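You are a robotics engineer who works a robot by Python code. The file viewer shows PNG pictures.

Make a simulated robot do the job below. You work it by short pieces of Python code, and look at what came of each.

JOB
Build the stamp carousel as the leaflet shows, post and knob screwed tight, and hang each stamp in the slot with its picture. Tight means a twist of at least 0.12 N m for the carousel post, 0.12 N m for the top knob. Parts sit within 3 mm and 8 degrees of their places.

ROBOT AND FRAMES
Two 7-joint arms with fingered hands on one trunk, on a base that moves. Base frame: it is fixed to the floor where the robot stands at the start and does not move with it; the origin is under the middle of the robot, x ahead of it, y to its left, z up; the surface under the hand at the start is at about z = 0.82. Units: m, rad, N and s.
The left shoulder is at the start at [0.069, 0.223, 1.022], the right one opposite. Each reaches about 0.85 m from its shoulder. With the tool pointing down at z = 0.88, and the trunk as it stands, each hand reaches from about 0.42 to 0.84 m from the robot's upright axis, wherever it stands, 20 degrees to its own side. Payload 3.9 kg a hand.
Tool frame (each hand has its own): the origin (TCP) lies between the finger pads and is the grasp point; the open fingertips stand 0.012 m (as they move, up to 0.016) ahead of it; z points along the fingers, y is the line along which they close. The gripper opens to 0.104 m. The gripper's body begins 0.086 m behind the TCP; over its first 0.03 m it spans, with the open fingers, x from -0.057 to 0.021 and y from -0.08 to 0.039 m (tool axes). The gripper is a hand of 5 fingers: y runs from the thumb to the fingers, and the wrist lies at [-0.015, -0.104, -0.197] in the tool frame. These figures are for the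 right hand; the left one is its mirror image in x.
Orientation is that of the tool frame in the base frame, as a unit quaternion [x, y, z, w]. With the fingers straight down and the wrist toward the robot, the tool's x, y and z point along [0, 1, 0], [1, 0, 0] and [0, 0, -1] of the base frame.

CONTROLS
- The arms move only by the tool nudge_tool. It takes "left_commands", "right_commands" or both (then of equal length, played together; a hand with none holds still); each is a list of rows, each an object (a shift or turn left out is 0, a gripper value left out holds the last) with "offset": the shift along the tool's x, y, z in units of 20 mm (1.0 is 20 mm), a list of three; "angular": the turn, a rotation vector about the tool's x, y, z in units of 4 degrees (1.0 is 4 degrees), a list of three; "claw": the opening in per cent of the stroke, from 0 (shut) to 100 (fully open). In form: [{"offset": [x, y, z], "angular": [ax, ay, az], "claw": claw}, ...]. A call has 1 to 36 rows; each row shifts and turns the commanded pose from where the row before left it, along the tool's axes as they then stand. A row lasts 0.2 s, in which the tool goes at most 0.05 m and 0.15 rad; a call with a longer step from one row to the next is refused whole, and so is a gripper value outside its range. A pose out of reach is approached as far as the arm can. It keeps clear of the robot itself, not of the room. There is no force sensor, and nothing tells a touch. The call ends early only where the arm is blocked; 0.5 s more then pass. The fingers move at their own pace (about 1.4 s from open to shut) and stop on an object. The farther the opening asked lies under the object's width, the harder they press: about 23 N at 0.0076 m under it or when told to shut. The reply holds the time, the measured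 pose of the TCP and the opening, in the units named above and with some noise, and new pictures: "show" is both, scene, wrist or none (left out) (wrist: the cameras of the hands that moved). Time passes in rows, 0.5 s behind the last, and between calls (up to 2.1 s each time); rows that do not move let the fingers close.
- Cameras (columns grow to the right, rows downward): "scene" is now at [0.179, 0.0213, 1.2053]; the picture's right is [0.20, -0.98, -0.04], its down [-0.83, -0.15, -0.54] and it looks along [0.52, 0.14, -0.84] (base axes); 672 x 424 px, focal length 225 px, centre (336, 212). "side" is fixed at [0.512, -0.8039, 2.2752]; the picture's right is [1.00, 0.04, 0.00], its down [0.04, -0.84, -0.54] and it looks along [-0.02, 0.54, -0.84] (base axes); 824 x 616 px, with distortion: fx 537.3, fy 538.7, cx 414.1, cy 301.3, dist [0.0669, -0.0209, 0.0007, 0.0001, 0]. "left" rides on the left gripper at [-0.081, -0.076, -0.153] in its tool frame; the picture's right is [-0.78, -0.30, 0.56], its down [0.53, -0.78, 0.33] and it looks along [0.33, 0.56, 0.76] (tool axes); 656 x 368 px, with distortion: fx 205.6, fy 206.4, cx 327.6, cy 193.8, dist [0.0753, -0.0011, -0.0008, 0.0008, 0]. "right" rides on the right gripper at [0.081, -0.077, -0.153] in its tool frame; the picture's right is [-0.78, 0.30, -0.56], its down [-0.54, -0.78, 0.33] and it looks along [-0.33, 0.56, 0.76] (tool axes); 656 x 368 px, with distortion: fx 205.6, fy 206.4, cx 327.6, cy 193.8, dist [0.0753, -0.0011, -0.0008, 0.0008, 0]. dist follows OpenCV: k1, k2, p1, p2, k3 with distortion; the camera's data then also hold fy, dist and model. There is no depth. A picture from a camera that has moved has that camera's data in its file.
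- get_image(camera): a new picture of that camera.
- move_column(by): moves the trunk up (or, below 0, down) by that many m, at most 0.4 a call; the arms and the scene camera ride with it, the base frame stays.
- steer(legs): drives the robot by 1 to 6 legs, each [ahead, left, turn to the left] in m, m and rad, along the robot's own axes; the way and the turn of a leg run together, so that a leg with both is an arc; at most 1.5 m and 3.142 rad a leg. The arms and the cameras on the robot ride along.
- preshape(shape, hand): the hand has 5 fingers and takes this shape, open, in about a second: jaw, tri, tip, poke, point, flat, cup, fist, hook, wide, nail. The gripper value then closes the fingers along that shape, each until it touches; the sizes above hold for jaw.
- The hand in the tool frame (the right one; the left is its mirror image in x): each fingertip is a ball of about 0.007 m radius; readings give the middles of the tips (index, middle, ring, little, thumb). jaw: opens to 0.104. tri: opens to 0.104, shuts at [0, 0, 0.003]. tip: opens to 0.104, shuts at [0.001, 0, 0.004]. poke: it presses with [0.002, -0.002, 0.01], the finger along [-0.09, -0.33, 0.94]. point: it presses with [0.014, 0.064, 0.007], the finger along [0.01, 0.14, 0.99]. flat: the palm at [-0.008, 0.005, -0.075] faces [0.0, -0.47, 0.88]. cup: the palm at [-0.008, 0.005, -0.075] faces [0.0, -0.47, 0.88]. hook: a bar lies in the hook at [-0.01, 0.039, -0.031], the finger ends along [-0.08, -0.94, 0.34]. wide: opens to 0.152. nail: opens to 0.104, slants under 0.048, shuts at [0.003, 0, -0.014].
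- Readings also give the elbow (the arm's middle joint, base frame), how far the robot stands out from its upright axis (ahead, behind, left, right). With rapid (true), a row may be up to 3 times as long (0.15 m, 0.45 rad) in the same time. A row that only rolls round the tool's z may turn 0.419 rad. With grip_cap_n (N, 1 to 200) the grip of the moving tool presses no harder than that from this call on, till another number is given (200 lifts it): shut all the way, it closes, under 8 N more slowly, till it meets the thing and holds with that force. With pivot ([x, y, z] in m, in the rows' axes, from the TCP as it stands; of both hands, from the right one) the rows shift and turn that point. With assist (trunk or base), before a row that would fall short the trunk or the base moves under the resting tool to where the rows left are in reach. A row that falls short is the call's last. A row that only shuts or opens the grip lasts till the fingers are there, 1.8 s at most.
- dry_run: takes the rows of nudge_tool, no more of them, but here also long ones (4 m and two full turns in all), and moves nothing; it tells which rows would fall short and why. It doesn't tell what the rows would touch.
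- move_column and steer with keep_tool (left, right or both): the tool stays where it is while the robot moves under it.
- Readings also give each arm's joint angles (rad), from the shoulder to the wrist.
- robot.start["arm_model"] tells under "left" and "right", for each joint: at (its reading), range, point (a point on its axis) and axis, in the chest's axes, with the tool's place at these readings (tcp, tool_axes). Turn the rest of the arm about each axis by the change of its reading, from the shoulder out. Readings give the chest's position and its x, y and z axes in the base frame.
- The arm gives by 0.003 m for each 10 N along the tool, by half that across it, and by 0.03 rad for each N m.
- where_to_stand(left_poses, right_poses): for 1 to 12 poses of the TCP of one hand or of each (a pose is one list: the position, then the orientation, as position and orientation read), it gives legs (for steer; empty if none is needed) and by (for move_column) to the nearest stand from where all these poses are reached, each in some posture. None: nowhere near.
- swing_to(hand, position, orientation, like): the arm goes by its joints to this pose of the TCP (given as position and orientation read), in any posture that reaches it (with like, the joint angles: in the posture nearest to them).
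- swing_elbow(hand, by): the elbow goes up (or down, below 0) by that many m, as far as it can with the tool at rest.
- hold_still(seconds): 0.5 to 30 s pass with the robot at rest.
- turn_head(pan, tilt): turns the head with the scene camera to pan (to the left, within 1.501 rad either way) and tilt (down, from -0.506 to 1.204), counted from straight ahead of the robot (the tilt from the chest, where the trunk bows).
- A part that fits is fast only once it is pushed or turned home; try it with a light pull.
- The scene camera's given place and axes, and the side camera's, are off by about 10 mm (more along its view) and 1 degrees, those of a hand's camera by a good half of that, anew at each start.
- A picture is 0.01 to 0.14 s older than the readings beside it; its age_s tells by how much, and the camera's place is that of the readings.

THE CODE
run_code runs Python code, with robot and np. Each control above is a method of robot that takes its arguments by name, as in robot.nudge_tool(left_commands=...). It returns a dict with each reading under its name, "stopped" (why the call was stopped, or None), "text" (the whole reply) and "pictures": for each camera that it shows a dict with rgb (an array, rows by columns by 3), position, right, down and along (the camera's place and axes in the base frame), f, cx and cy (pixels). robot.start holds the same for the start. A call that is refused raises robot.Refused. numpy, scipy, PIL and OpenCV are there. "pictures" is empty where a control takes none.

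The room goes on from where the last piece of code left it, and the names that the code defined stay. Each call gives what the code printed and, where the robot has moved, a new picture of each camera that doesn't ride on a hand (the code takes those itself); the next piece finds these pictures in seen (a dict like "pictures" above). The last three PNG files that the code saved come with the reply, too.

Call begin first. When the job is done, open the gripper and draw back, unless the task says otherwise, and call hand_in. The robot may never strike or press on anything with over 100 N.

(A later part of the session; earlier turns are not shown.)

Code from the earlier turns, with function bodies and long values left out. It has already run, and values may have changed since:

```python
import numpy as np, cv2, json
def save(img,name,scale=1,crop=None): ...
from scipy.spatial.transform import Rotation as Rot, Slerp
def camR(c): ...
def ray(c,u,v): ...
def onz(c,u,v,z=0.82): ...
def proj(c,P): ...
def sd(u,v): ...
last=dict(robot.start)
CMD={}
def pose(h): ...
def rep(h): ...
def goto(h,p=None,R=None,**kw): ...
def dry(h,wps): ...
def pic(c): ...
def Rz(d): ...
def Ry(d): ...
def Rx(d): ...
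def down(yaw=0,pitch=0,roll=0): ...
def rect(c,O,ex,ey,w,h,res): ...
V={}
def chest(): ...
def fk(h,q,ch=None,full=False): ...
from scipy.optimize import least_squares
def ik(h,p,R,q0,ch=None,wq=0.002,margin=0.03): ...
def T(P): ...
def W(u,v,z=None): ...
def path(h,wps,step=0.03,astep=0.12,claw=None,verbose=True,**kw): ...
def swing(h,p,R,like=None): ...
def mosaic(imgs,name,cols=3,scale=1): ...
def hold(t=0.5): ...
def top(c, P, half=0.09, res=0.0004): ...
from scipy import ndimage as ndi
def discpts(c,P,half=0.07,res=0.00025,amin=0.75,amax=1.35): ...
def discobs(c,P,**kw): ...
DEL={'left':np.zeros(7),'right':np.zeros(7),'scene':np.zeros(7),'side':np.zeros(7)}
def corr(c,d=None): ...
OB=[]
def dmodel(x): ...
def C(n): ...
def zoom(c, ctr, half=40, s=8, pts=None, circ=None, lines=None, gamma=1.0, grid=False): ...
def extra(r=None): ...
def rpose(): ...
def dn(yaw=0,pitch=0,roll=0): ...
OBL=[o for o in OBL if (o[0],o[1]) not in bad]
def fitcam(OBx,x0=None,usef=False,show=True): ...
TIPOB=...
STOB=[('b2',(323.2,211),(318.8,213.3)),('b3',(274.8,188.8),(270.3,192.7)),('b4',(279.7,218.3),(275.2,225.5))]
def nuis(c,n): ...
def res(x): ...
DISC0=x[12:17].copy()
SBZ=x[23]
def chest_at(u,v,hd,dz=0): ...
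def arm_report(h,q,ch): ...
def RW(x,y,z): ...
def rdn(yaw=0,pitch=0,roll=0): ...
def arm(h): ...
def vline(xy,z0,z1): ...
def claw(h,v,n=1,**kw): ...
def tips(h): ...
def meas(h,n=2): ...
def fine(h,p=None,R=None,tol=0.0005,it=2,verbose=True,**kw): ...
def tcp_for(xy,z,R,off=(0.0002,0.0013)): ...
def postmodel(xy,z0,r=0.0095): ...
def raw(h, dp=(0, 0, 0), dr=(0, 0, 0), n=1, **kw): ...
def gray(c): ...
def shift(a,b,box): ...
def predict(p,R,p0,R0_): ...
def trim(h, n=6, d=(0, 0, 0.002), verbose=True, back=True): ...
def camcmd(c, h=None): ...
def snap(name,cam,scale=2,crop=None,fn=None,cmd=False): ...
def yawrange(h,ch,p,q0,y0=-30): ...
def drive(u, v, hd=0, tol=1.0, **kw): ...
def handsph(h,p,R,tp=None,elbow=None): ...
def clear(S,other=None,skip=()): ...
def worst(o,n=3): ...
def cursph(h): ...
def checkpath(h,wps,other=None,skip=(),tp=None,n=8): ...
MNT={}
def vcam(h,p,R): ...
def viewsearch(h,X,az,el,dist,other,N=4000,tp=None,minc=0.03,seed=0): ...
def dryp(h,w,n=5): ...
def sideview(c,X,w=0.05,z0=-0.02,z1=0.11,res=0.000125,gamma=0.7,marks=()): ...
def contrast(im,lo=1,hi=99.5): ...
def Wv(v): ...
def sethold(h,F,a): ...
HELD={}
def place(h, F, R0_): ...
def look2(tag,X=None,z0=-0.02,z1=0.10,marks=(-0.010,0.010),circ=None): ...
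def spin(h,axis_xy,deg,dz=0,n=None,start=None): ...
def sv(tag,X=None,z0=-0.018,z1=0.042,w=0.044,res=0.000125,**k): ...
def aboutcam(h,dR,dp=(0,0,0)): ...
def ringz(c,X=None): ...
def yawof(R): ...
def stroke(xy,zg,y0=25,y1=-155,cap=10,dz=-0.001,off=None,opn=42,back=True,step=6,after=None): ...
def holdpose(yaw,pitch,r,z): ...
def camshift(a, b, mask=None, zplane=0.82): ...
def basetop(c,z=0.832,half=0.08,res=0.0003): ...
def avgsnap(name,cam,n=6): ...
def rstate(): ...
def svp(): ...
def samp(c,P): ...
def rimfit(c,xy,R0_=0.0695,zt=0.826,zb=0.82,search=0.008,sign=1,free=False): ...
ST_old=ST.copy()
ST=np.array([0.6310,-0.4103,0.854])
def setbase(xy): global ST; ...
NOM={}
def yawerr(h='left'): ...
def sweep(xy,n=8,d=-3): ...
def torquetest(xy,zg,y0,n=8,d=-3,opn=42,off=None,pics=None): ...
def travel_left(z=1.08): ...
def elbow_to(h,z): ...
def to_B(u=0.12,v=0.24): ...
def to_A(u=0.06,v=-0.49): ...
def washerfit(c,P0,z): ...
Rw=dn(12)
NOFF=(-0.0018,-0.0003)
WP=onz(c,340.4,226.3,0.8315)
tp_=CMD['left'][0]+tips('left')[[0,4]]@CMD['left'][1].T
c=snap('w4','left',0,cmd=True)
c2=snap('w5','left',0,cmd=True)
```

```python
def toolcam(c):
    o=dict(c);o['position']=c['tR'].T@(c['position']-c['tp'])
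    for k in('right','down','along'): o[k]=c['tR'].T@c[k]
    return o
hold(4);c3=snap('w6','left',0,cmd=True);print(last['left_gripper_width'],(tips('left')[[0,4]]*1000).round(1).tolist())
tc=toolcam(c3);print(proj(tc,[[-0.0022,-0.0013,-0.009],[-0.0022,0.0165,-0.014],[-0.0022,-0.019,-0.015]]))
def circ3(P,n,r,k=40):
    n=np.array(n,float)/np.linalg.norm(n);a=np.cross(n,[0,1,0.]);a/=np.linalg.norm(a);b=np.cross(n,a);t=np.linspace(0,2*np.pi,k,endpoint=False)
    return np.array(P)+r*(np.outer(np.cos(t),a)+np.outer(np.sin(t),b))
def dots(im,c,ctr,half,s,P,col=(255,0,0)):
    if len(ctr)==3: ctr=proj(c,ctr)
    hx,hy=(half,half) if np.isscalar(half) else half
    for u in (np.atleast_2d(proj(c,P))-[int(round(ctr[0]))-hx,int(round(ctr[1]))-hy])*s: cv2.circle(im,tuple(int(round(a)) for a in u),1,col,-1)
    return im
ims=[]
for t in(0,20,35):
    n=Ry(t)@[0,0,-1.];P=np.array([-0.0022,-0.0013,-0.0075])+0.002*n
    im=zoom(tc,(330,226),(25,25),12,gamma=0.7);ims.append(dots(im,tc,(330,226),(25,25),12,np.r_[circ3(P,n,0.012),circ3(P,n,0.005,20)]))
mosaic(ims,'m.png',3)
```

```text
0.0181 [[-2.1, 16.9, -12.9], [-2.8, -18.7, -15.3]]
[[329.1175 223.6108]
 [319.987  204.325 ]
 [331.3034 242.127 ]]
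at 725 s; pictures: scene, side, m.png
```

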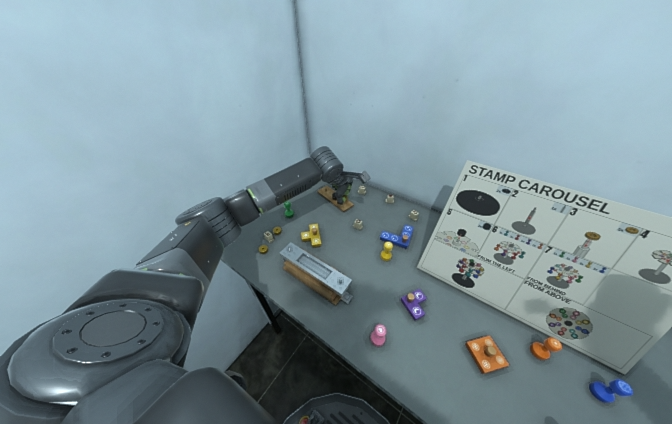

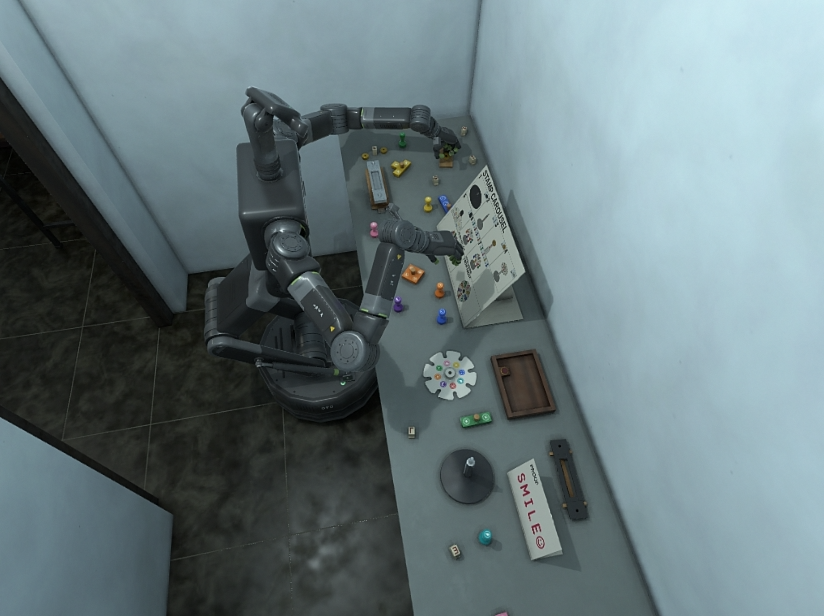

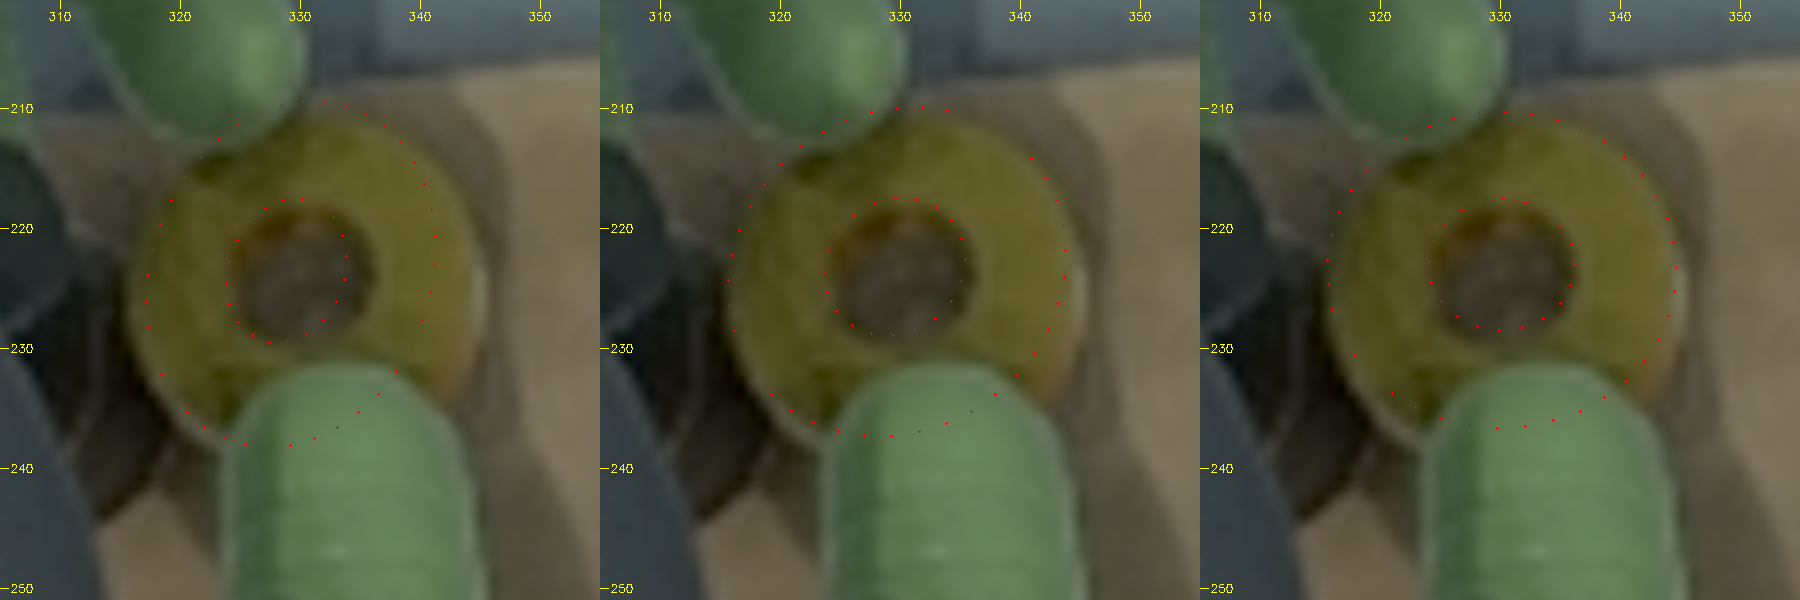

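```python
goto('left',tcp_for(WP,0.832,Rw,NOFF),Rw,step=0.005,verbose=False)
goto('left',tcp_for(WP,0.8225,Rw,NOFF),Rw,step=0.0015)
c=snap('w7','left',0,cmd=True)
claw('left',31);hold(0.5);c2=snap('w8','left',0,cmd=True);print((tips('left')[[0,4]]*1000).round(1).tolist())
ims=[]
for k in(c,c2):
    tc=toolcam(k);n=np.array([0,0,-1.]);P=np.array([-0.0022,-0.0008,-0.009])
    im=zoom(tc,(330,226),(32,32),12,gamma=0.6);ims.append(dots(im,tc,(330,226),(32,32),12,np.r_[circ3(P,n,0.012),circ3(P,n,0.005,20),tips('left')[[0,4]]]))
mosaic(ims,'m.png',2)
```

```text
left t 727.5 p [0.5643 0.7677 0.8233] err mm [-0.8 -0.4  0.8] rot err deg [ 0.2 -0.1 -0.3] w 0.0186 q [0.913, 0.824, -0.824, 1.361, 0.716, -1.093, 0.628]
[[-1.9, 22.5, -14.0], [-2.0, -24.9, -15.2]]
at 730 s; pictures: scene, side, m.png
```

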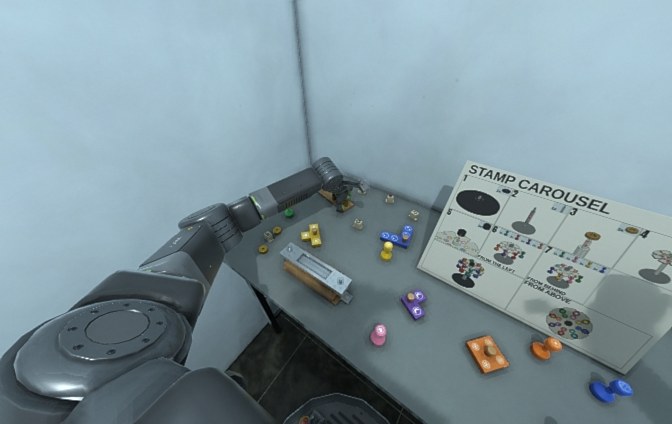

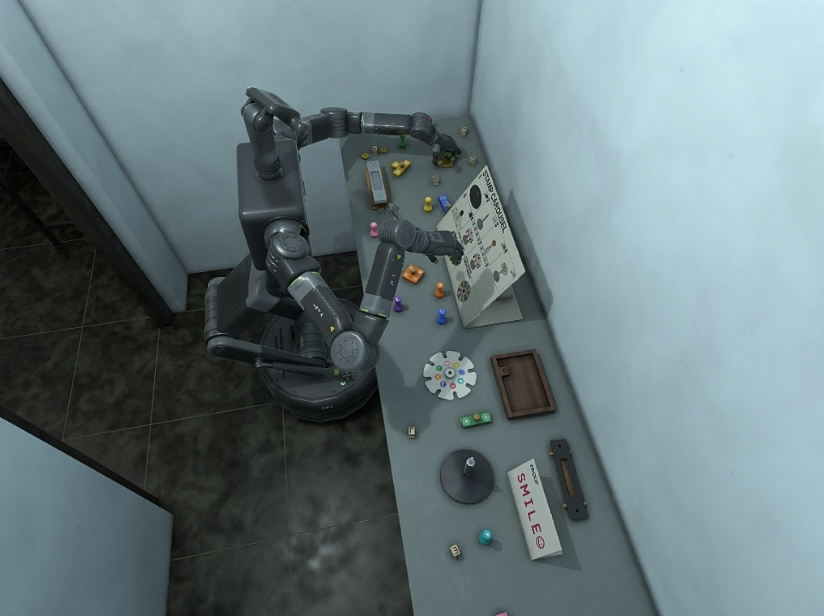

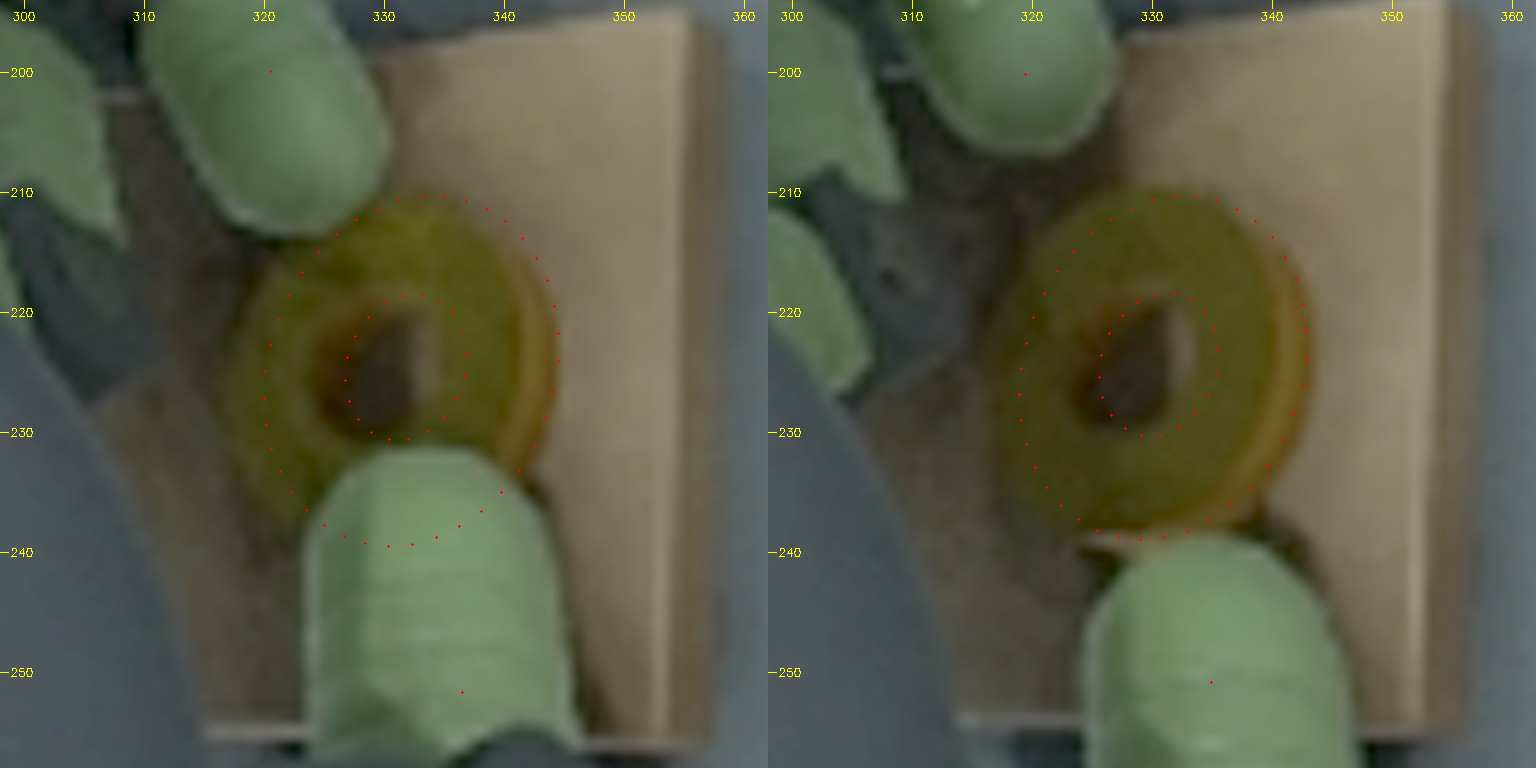

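```python
NM={}
for h in('left','right'):
    ks=[k for k in V if V[k].get('cam')==h and 'tR' in V[k]]
    ps=np.array([V[k]['tR'].T@(V[k]['position']-V[k]['tp']) for k in ks]);Rs=Rot.from_matrix([V[k]['tR'].T@camR(V[k]) for k in ks]);Rm=Rs.mean()
    dv=np.degrees((Rs*Rm.inv()).as_rotvec())
    print(h,len(ks),ps.mean(0),np.median(ps,0),ps.std(0)*1000,dv.std(0));NM[h]=(np.median(ps,0),Rot.from_rotvec(np.radians(np.median(dv,0))).as_matrix()@Rm.as_matrix())
    for k,p,d in list(zip(ks,ps,dv)):
        if k in('b2','cl9','w1','w2','w3','w7','w8','p3','p4','b3','b4','a1r','a2r'): print(k,((p-NM[h][0])*1000).round(1),d.round(2))
```

```text
left 37 [-0.081  -0.0762 -0.1522] [-0.0811 -0.0762 -0.1522] [0.8959 0.9784 0.7871] [0.0741 0.0987 0.0775]
cl9 [ 0.6 -0.5 -0.1] [-0.14 -0.01  0.07]
p3 [ 0.2 -0.4  0.2] [ 0.09 -0.09 -0.01]
p4 [-1.3  0.4 -1.8] [ 0.14  0.06 -0.02]
w1 [ 1.7 -1.   0.2] [-0.03 -0.03  0.22]
w2 [-0.6  0.6  0.4] [ 0.09  0.09 -0.06]
w3 [-0.1 -1.   0.6] [-0.01 -0.02  0.  ]
w7 [2.  1.4 1. ] [0.02 0.02 0.01]
w8 [-0.6 -0.4 -0.7] [-0.03  0.18 -0.05]
right 19 [ 0.0823 -0.0767 -0.1522] [ 0.0823 -0.0768 -0.1526] [0.8102 1.0115 1.0516] [0.0764 0.0788 0.0555]
b2 [-0.6  0.2 -0.4] [-0.1   0.04 -0.01]
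b3 [0.9 0.  2.3] [ 0.03 -0.03 -0.04]
b4 [-1.3  1.2 -0.7] [-0.01 -0.05  0.08]
a1r [0.8 1.9 1.1] [-0.08 -0.06  0.01]
a2r [0.8 2.1 0.8] [ 0.03 -0.03  0.04]
at 730 s; pictures: none, as the robot has not moved
```

```python
SPEC={'left':np.array([-0.0810,-0.0762,-0.1527]),'right':np.array([0.0812,-0.0768,-0.1527])}
for h in NM:
    U,_,Vt=np.linalg.svd(NM[h][1]);NM[h]=(SPEC[h],U@Vt);NOM[h]=NM[h][1]
def withpose(c,p,R):
    o=dict(c);h=c['cam'];o.pop('corrected',None);o['position']=p+R@NM[h][0];o['right'],o['down'],o['along']=(R@NM[h][1]).T;o['tp'],o['tR']=p,R;return o
def picpose(c):
    R=camR(c)@NM[c['cam']][1].T;return c['position']-R@NM[c['cam']][0],R
def avgpose(c):
    p,R=picpose(c);return (p+c['tp'])/2,Rot.from_matrix([R,c['tR']]).mean().as_matrix()
keys=sorted(set(o[0] for o in OB+OBL))+['b2','b3','b4']
VA={k:withpose(V[k],*avgpose(V[k])) for k in keys}
def res(x):
    D={'left':np.r_[x[0:6],0],'right':np.r_[x[6:12],0]}
    M={'right':dmodel(x[12:17]),'left':dmodel(x[12:17]+np.r_[x[17:19],0,0,x[19]])}
    st=x[20:23];sb=np.r_[x[20:22],x[23]];N=x[24:].reshape(-1,6)
    cs={}
    for i,k in enumerate(keys):
        c=VA[k];cs[k]=corr(withpose(c,c['tp']+N[i,:3],Rot.from_rotvec(N[i,3:]).as_matrix()@c['tR']),D[c['cam']])
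    r=[(proj(cs[k],M[V[k]['cam']][n])-uv)/0.1 for k,n,uv in OB+OBL]
    r+=[(proj(corr(withpose(V[k],np.zeros(3),np.eye(3)),D[V[k]['cam']]),V[k]['tips'][i])-uv)/0.7 for k,i,uv in TIPOB]
    for k,a,b in STOB: r+=[(proj(cs[k],st)-a)/0.4,(proj(cs[k],sb)-b)/0.6]
    r+=[(N/np.r_[[0.0005]*3,[0.0008]*3]).ravel(),x[17:19]/0.001,x[19:20]/0.002]
    return np.concatenate(r)
x0=np.r_[DEL['left'][:6],DEL['right'][:6],DISC0,0,0,0,ST_old,SBZ,np.zeros(6*len(keys))]
s=least_squares(res,x0,x_scale=0.001,max_nfev=10);x=s.x;sd_=np.sqrt(np.diag(np.linalg.inv(s.jac.T@s.jac)))
print('L',x[:6],sd_[:6]);print('R',x[6:12],sd_[6:12]);print('old',DEL['left'],DEL['right']);print('disc',x[12:17],'shift',x[17:20],'stud',x[20:24],np.std(s.fun))
N=x[24:].reshape(-1,6);print(N.std(0)*1000);n=2*len(OB+OBL);print(np.std(s.fun[:n])*0.1,s.fun[n:n+12]*0.7)
DEL['left']=np.r_[x[:6],0];DEL['right']=np.r_[x[6:12],0];DISC0=x[12:17].copy();DC=DISC0[:3].copy()
def snap(name,cam,scale=0,crop=None,fn=None,cmd=True):
    c=dict(pic(cam));c['cam']=cam
    if cam in('left','right'):
        c['tp'],c['tR']=pose(cam);c['tips']=tips(cam)
        c=withpose(c,*((CMD[cam][0].copy(),CMD[cam][1].copy()) if cmd else avgpose(c)))
    V[name]=c
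    if scale: save(c,(fn or name)+'.png',scale,crop)
    return corr(c)
def toolcam(c): return corr(withpose(c,np.zeros(3),np.eye(3)))
for h in MNT:
    c=toolcam(V['p9' if h=='left' else 'b2']);MNT[h]=(c['position'],camR(c))
def trim(h,n=4,d=(0,0,0.002),verbose=True,back=True):
    tp,tR=CMD[h][0].copy(),CMD[h][1].copy();es=[];rs=[]
    for i in range(n):
        raw(h,np.array(d)*(1 if i%2==0 else -1));c=dict(pic(h),cam=h)
        for p,R in(pose(h),picpose(c)): es.append(p-CMD[h][0]);rs.append(Rot.from_matrix(R@CMD[h][1].T).as_rotvec())
    e=np.mean(es,0);r=np.mean(rs,0)
    CMD[h]=(CMD[h][0]+e,Rot.from_rotvec(r).as_matrix()@CMD[h][1])
    if verbose: print('trim',h,(e*1000).round(1),np.degrees(r).round(2))
    if back: goto(h,tp,tR,verbose=False)
tc=toolcam(V['w8']);o,w_=ray(tc,328,223.9);print('washer in tool',(o+w_*(-0.009-o[2])/w_[2])*1000)
print(proj(tc,V['w8']['tips'][[0,4]]))
```

```text
L [-0.0033  0.0051  0.0055 -0.0059 -0.0171 -0.0094] [0.0005 0.0005 0.0007 0.0019 0.0016 0.0018]
R [ 0.0026  0.0078  0.0085  0.0058  0.004  -0.0046] [0.0005 0.0005 0.0007 0.002  0.0017 0.0019]
old [-0.0032  0.005   0.0068 -0.0052 -0.0167 -0.0087  0.    ] [ 0.0029  0.0085  0.0099  0.0055  0.0036 -0.0038  0.    ]
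disc [ 0.5852 -0.1181  0.8242  0.0369 -0.5397] shift [ 0.0002 -0.0006 -0.0001] stud [ 0.6125 -0.4088  0.853   0.8428] 0.6471390333004478
[0.2728 0.3147 0.2693 0.1306 0.1083 0.2111]
0.07447684452975128 [ 0.3799 -0.8264  0.1136 -0.0338 -0.3131  0.5577  0.1609  0.0475 -0.1268 -0.4307 -0.0378  0.2795]
washer in tool [ 0.082   0.6628 -9.    ]
[[319.6192 200.0796]
 [335.0704 250.5144]]
at 730 s; pictures: none, as the robot has not moved
```

```python
raw('left',(0,0,0.003));raw('left',Rw@np.array([0.0022,0.0012,0]));p=CMD['left'][0].copy();p[2]=0.8205
goto('left',p,None,step=0.002)
c=snap('w8','left');claw('left',0,grip_cap_n=5);hold(0.5);print(last['left_gripper_width'],(tips('left')[[0,4]]*1000).round(1).tolist())
c1=snap('w9','left');raw('left',(0,0,0.024),n=3);hold(2);print(last['left_gripper_width'],(tips('left')[[0,4]]*1000).round(1).tolist());c2=snap('w10','left')
ims=[]
for k in(c,c1,c2):
    tc=toolcam(k);n=np.array([0,0,-1.]);P=np.array([-0.0022,-0.0008,-0.009])
    im=zoom(tc,(330,226),(27,27),12,gamma=0.6);ims.append(dots(im,tc,(330,226),(27,27),12,np.r_[circ3(P,n,0.012),circ3(P,n,0.005,20)]))
mosaic(ims,'m.png',3)
```

```text
left t 731.6 p [0.5652 0.7713 0.8211] err mm [0.  0.7 0.6] rot err deg [ 0.4 -0.1 -0.3] w 0.0325 q [0.911, 0.822, -0.824, 1.351, 0.716, -1.084, 0.621]
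0.0203 [[-2.9, 15.9, -14.0], [-1.6, -19.4, -15.2]]
0.018 [[-2.6, 16.5, -13.2], [-2.0, -18.0, -14.4]]
at 736 s; pictures: scene, side, m.png
```

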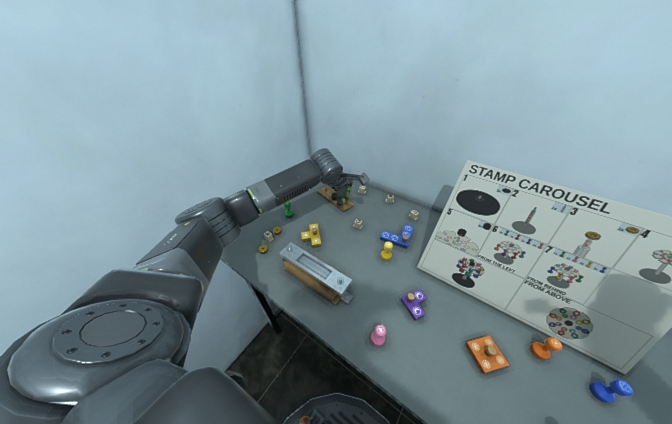

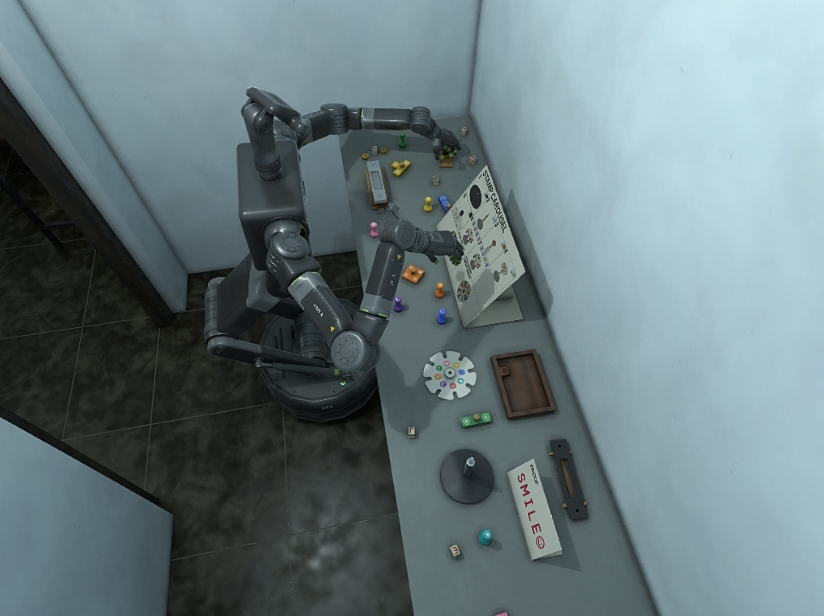

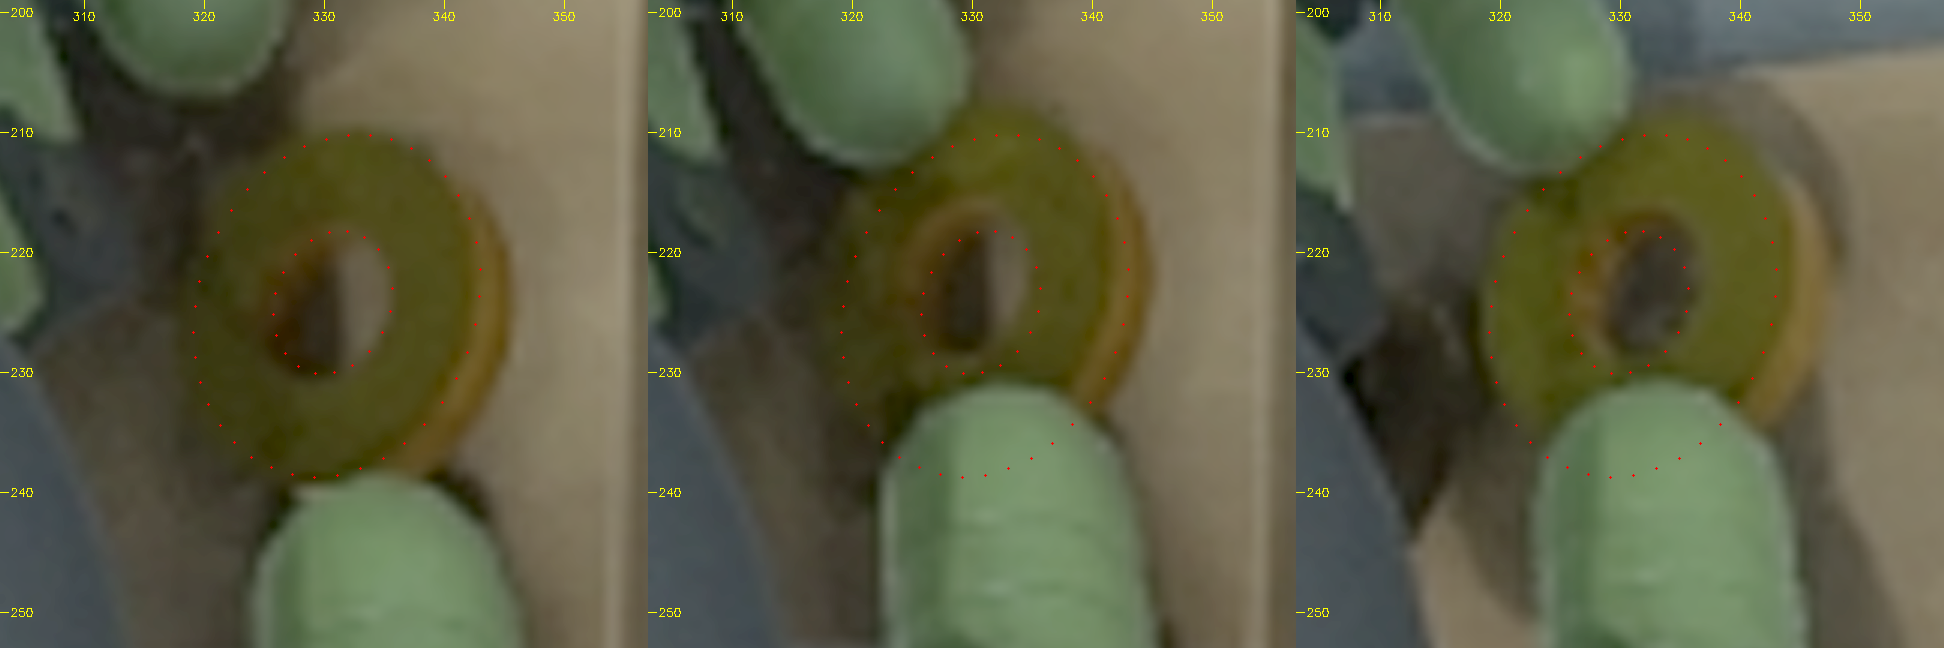

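```python
p,R=CMD['left'];goto('left',np.r_[p[:2],0.93],R,step=0.012,verbose=False)
path('left',[(W(0.66,0.56,1.04),dn(5)),(RW(0.46,0.20,1.08),rdn(0))],step=0.018,astep=0.06);arm('left')
c1=snap('w11','left')
to_A();c2=snap('w12','left')
ims=[]
for k in(c1,c2):
    tc=toolcam(k);n=np.array([0,0,-1.]);P=np.array([-0.0022,-0.0008,-0.009])
    im=zoom(tc,(330,226),(27,27),12,gamma=0.6);ims.append(dots(im,tc,(330,226),(27,27),12,np.r_[circ3(P,n,0.012),circ3(P,n,0.005,20)]))
mosaic(ims,'m.png',3)
```

```text
left t 742.0 p [0.4594 0.5619 1.0766] err mm [-1.8 -1.1 -3.4] rot err deg [ 0.4 -0.2 -0.1] w 0.0184 q [1.443, 0.848, -0.911, 2.105, 1.108, -1.803, 1.018]
left elbow [0.379 0.697 1.126] out [0.516, 0.384, 0.533, 0.597]
robot [0.0489 0.1408] hd -0.42 None [] [0.516, 0.384, 0.532, 0.598] w 0.019 0.0261
robot [ 0.0684 -0.4429] hd 0.09 None [] [0.516, 0.384, 0.533, 0.598] w 0.0189 0.0261
robot [ 0.0596 -0.4893] hd 0.15 None [] [0.516, 0.384, 0.532, 0.599] w 0.0189 0.0261
at 751 s; pictures: scene, side, m.png
```

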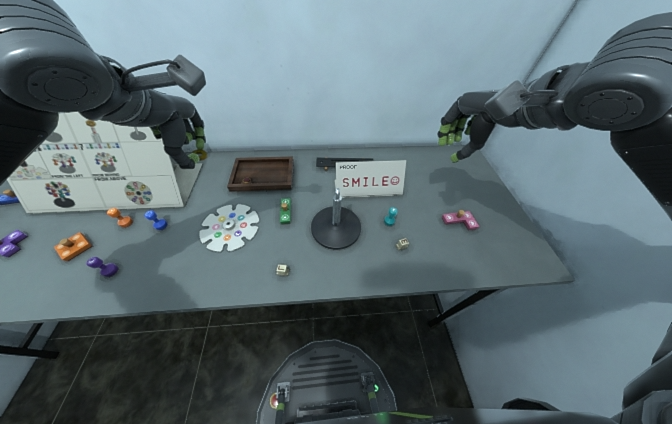

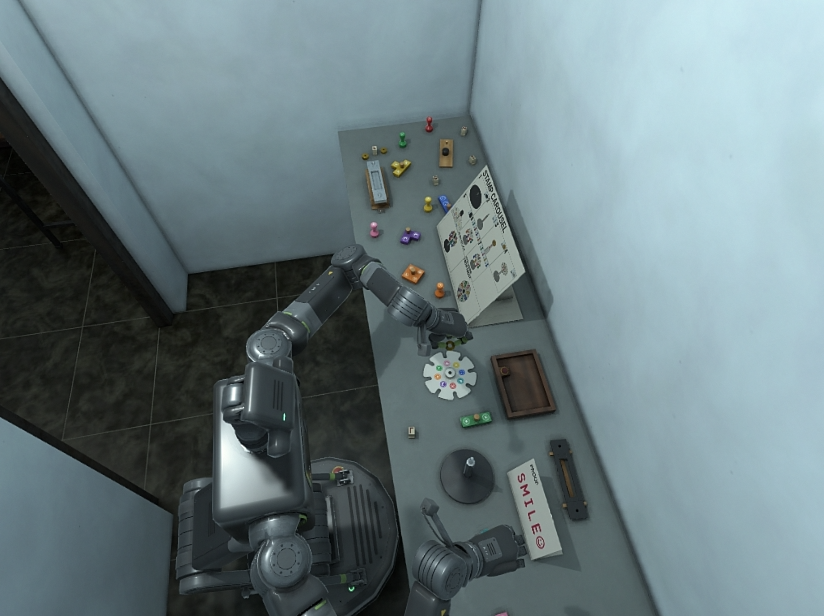

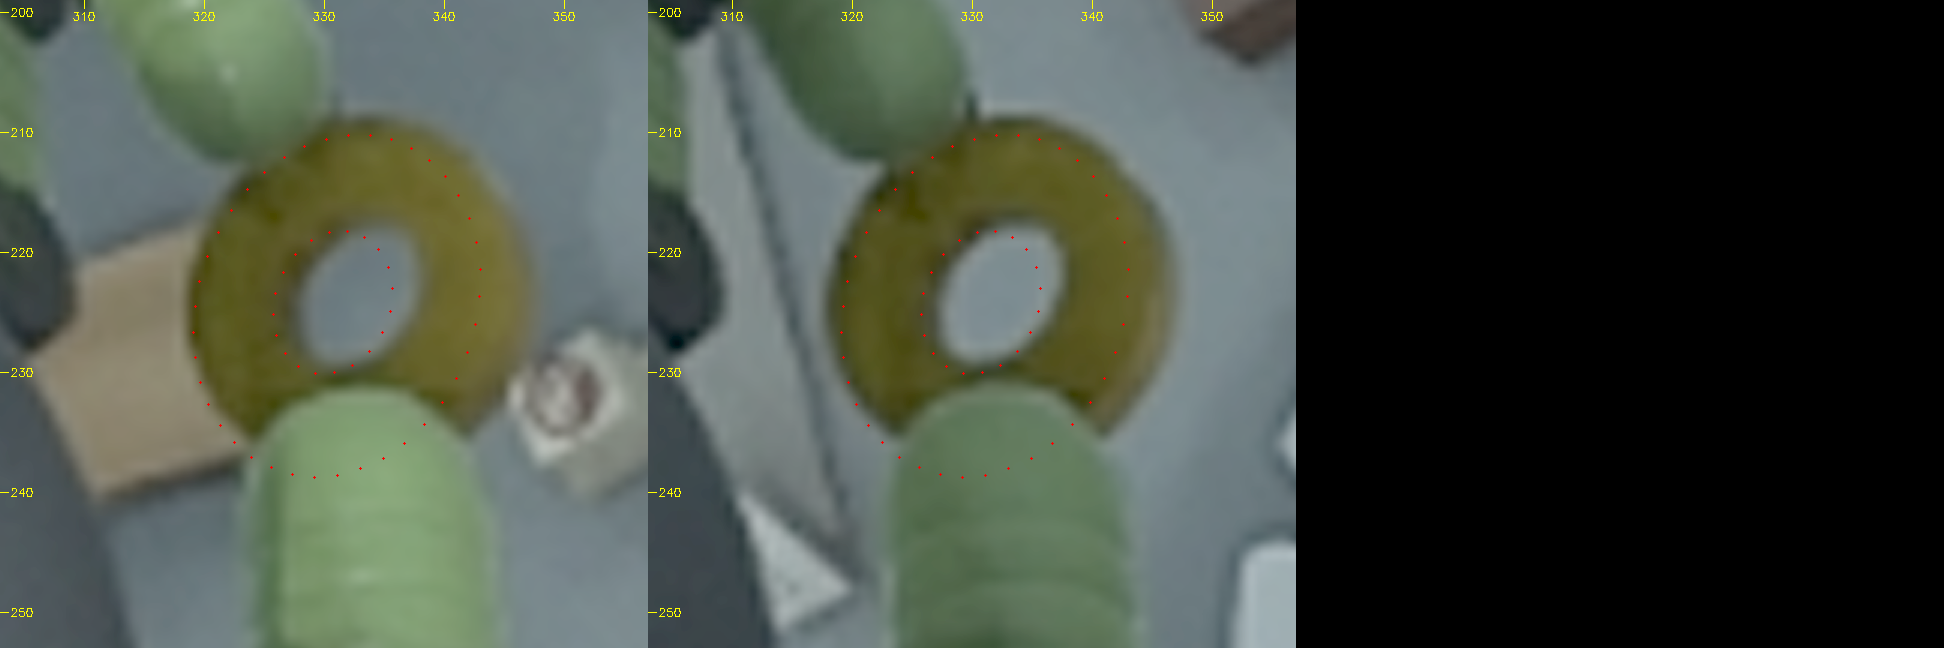

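```python
RL=dn(-35);PLw=tcp_for(ST,0.985,RL,NOFF)
othL=np.r_[handsph('left',PLw,RL),handsph('left',PLw-[0,0,0.04],RL)]
tpr=tips('right')
XT=np.r_[ST[:2],0.97]
v3=viewsearch('right',XT,230,8,0.15,othL,tp=tpr,N=5000);print()
v4=viewsearch('right',XT,200,8,0.15,othL,tp=tpr,N=5000)
```

```text
[ 0.615 -0.638  0.984] [30. 58. -4.] [ 231.12   10.25    0.13 -205.63  -60.38] [('card2', 0.039), ('card1', 0.053)] [ 0.5  0.8 -0.6  2.  -0.2 -0.3  1. ]
[ 0.605 -0.623  1.025] [32. 79.  2.] [ 231.87    3.65    0.13 -220.27   16.17] [('other', 0.048), ('table', 0.05)] [ 0.3  0.5 -0.3  1.9 -0.5  0.2  1.1]
[ 0.605 -0.613  0.968] [29. 55.  5.] [ 227.88    9.13    0.13 -142.13  -37.2 ] [('other', 0.034), ('card1', 0.037)] [ 0.5  0.8 -0.7  2.   0.  -0.2  0.9]

[ 0.556 -0.675  0.984] [-0. 58. -4.] [ 201.12   10.25    0.13 -205.63  -60.38] [('other', 0.051), ('card2', 0.078)] [ 0.5  0.8 -1.   2.3 -0.7 -1.2  1.4]
[ 0.538 -0.689  0.948] [-10.  44.   2.] [ 201.8    12.92    0.13 -210.41 -110.63] [('other', 0.039), ('teal', 0.05)] [ 0.6  0.9 -1.   2.4 -0.4 -1.4  1.4]
[ 0.555 -0.658  1.025] [ 2. 79.  2.] [ 201.87    3.65    0.13 -220.27   16.17] [('other', 0.059), ('dieE', 0.081)] [ 0.3  0.7 -0.7  2.2 -1.3 -0.8  1.6]
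at 751 s; pictures: none, as the robot has not moved
```

```python
def safe_path(h,w,minc=0.015,skip=(),other=None,tp=None,**kw):
    b=checkpath(h,w,other=other,skip=skip,tp=tp)
    if min(b.values())<minc: raise RuntimeError('too close')
    if not dryp(h,w,n=max(1,min(5,36//len(w)))): raise RuntimeError('reach')
    return path(h,w,**kw)
WR3=[(W(0.58,-0.70,1.04),dn(25,35)),v3[0]]
safe_path('right',WR3,step=0.022,astep=0.08);arm('right');trim('right')
PL=tcp_for(ST,0.983,RL,NOFF)
safe_path('left',[(np.r_[ST[:2],1.05]+Wv([0,0.05,0]),RL),(PL+[0,0,0.03],RL),(PL,RL)],skip=('stud',),step=0.018,astep=0.06);trim('left')
def look3(tag,X,z0=-0.035,z1=0.04,w=0.06,circ=None,half=32,marks=(-0.0045,0.0045),ctr=None,s=12):
    cr=snap(tag+'r','right');cl=snap(tag+'l','left')
    im,e,d=sideview(cr,X,w=w,z0=z0,z1=z1,marks=marks,res=0.0001)
    print('e right cam',T(e)[:2],'left cam az',np.degrees(np.arctan2(*T(cl['position']-X)[1::-1])).round())
    i3=contrast(zoom(cl,X if ctr is None else ctr,half,s,gamma=0.6,circ=circ))
    H=max(im.shape[0],i3.shape[0]);pad=lambda i:np.pad(i,((0,H-i.shape[0]),(0,0),(0,0)))
    save(np.hstack([pad(contrast(im,0.1,99.9)),pad(i3)]),'m.png');return cr,cl
look3('wa',np.r_[ST[:2],0.975],circ=postmodel(ST,0.843,0.01)[1:]);
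```

```text
check right [('card2', 0.039), ('card1', 0.053), ('card3', 0.076), ('teal', 0.093)] ik 0.0 q [ 0.41  0.75 -0.52  2.02 -0.02 -0.32  0.8 ]
every row is in reach
right t 753.8 p [ 0.7475 -0.4743  0.9844] err mm [-0.1  0.7  0.5] rot err deg [-0.1 -0.   0.1] w 0.0261 q [0.403, 0.738, -0.506, 2.019, 0.014, -0.314, 0.756]
right elbow [ 0.191 -0.927  0.927] out [0.587, 0.384, 0.534, 0.516]
trim right [0.9 0.9 1. ] [-0.12 -0.02  0.14]
check left [('other', 0.052), ('card1', 0.114), ('card2', 0.136), ('base', 0.152)] ik 0.0001 q [ 1.35  0.29 -1.18  1.86  0.92 -1.49  0.8 ]
every row is in reach
left t 762.1 p [ 0.6302 -0.4071  0.9816] err mm [-1.   1.1 -1.4] rot err deg [ 0.  -0.3 -0. ] w 0.0184 q [1.351, 0.293, -1.171, 1.868, 0.913, -1.499, 0.798]
trim left [-1.2  2.8 -0.3] [ 0.05 -0.19 -0.03]
e right cam [ 0.7785 -0.6277] left cam az -171.0
at 765 s; pictures: scene, side, m.png
```

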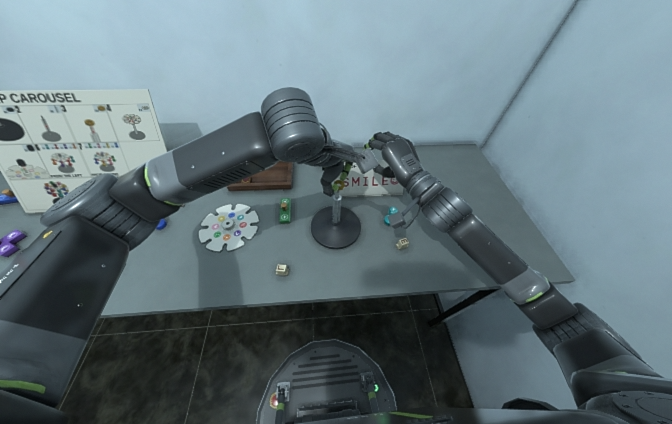

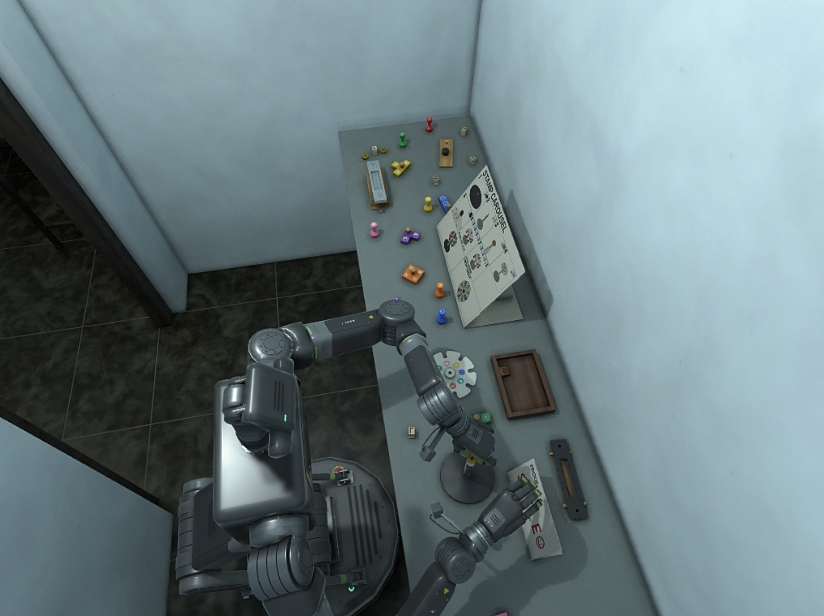

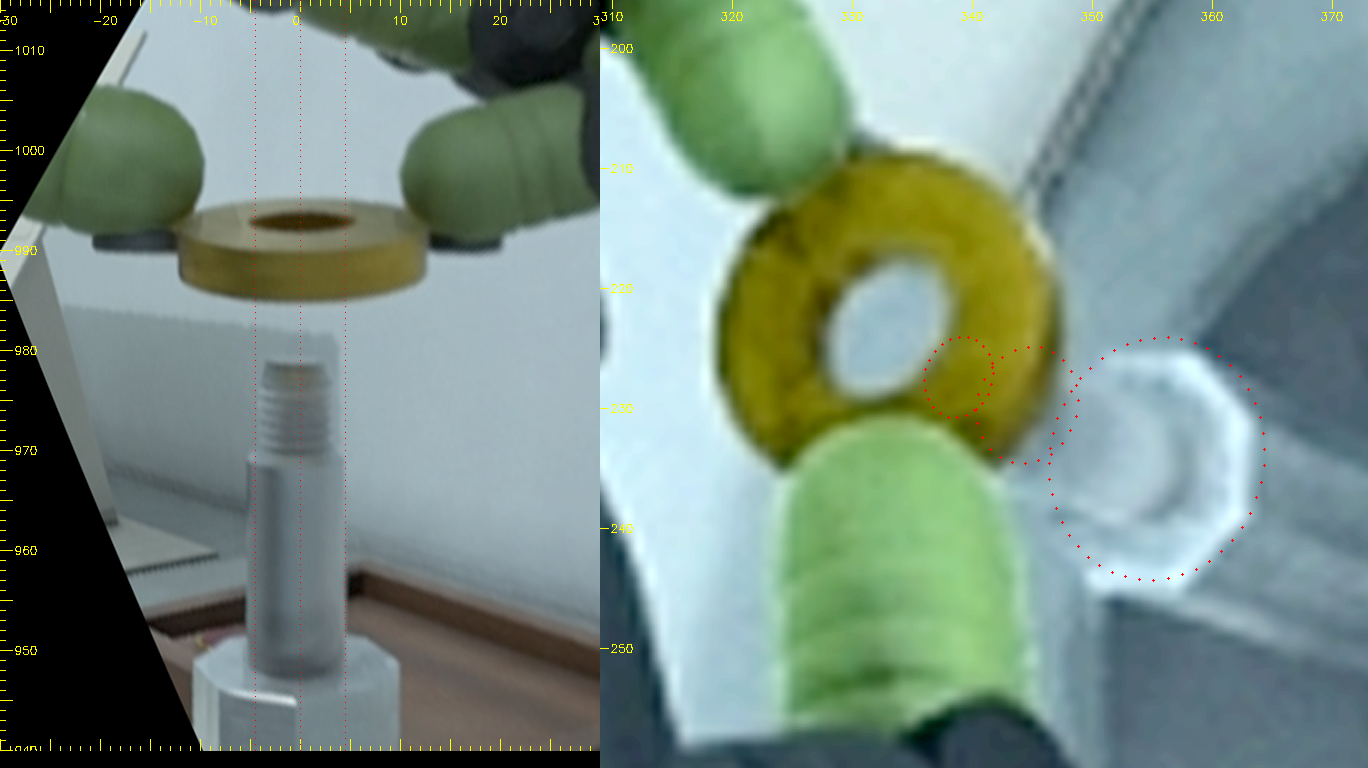

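```python
cl=C('wal');tc=toolcam(V['wal'])
PP=onz(cl,354.7,235.2,0.9475);print('post',PP,ST)
o,w_=ray(tc,331.8,222.4);wt=o+w_*(-0.0095-o[2])/w_[2];print('washer top in tool',wt*1000)
nt=Ry(10)@[0,0,-1.]
HELD['left']=(wt-0.0025*nt,nt)
Fw=CMD['left'][0]+CMD['left'][1]@HELD['left'][0];print('washer mid - post (T)',T(Fw-PP)*1000,'along right-cam e',(Fw-PP)[:2]@Wv([0.7785,-0.6277,0])[:2]*1000)
goto('left',*place('left',np.r_[PP[:2],0.984],RL),step=0.003,astep=0.04);hold()
look3('wb',np.r_[PP[:2],0.975],circ=postmodel(PP,0.8435,0.01)[1:]+[(np.r_[PP[:2],0.9865],0.0123)]);
```

```text
post [ 0.6296 -0.4088  0.9475] [ 0.6303 -0.4098  0.854 ]
washer top in tool [-4.0217 -0.28   -9.5   ]
washer mid - post (T) [-0.5468 -2.649  42.538 ] along right-cam e 1.2370953816685033
left t 766.1 p [ 0.6307 -0.4072  0.9773] err mm [ 0.  -0.5  0.9] rot err deg [ 0.2  0.4 -0.1] w 0.0184 q [1.272, 0.34, -1.094, 1.841, 1.004, -1.4, 0.77]
e right cam [ 0.7838 -0.621 ] left cam az 175.0
at 767 s; pictures: scene, side, m.png
```

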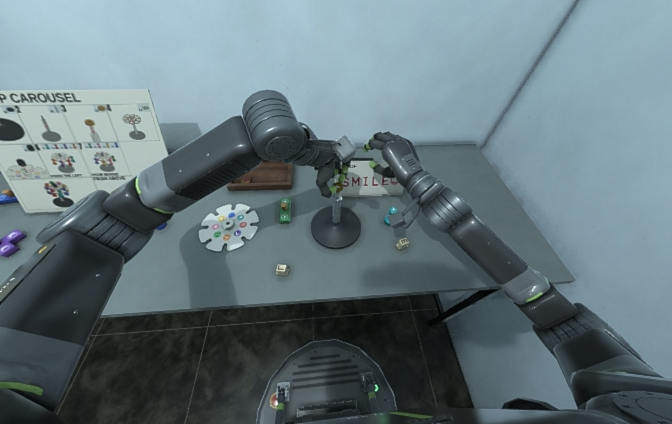

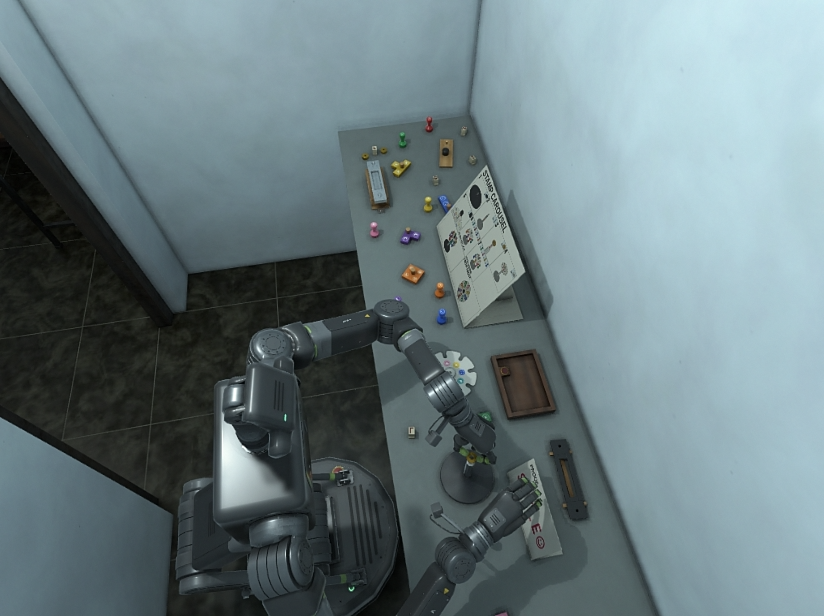

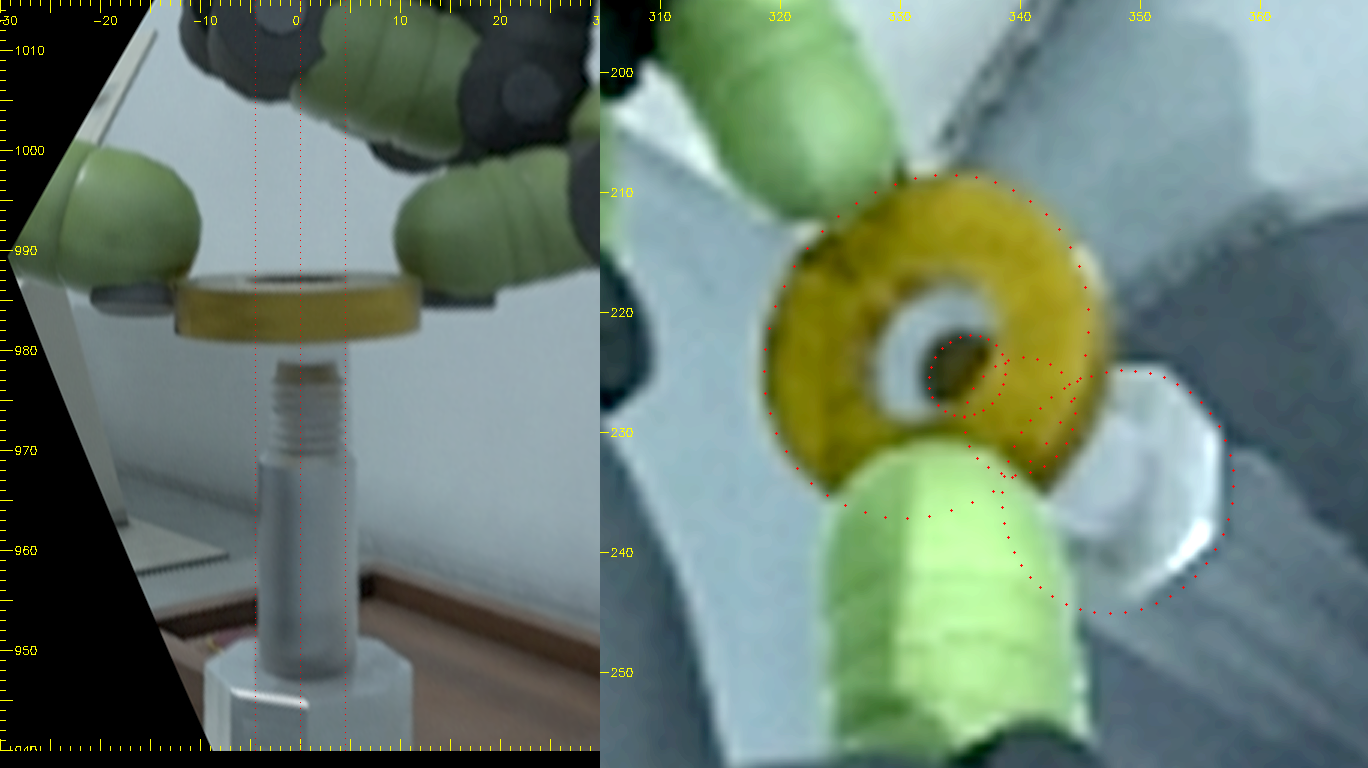

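```python
PP[:2]+=Wv([0.784,-0.621,0])[:2]*0.0008
ims=[]
def sv2(X=None,z0=-0.035,z1=0.025,w=0.05,res=0.000125):
    cr=snap('s','right');return contrast(sideview(cr,np.r_[PP[:2],0.975] if X is None else X,w=w,z0=z0,z1=z1,res=res)[0],0.1,99.9)
for z in(0.976,0.9725,0.9695,0.9665):
    goto('left',*place('left',np.r_[PP[:2],z],RL),step=0.0015,verbose=False);ims.append(sv2());print(z,last['left_gripper_width'])
mosaic(ims,'m.png',4)
```

```text
0.976 0.0184
0.9725 0.0177
0.9695 0.0177
0.9665 0.0176
at 771 s; pictures: scene, side, m.png
```

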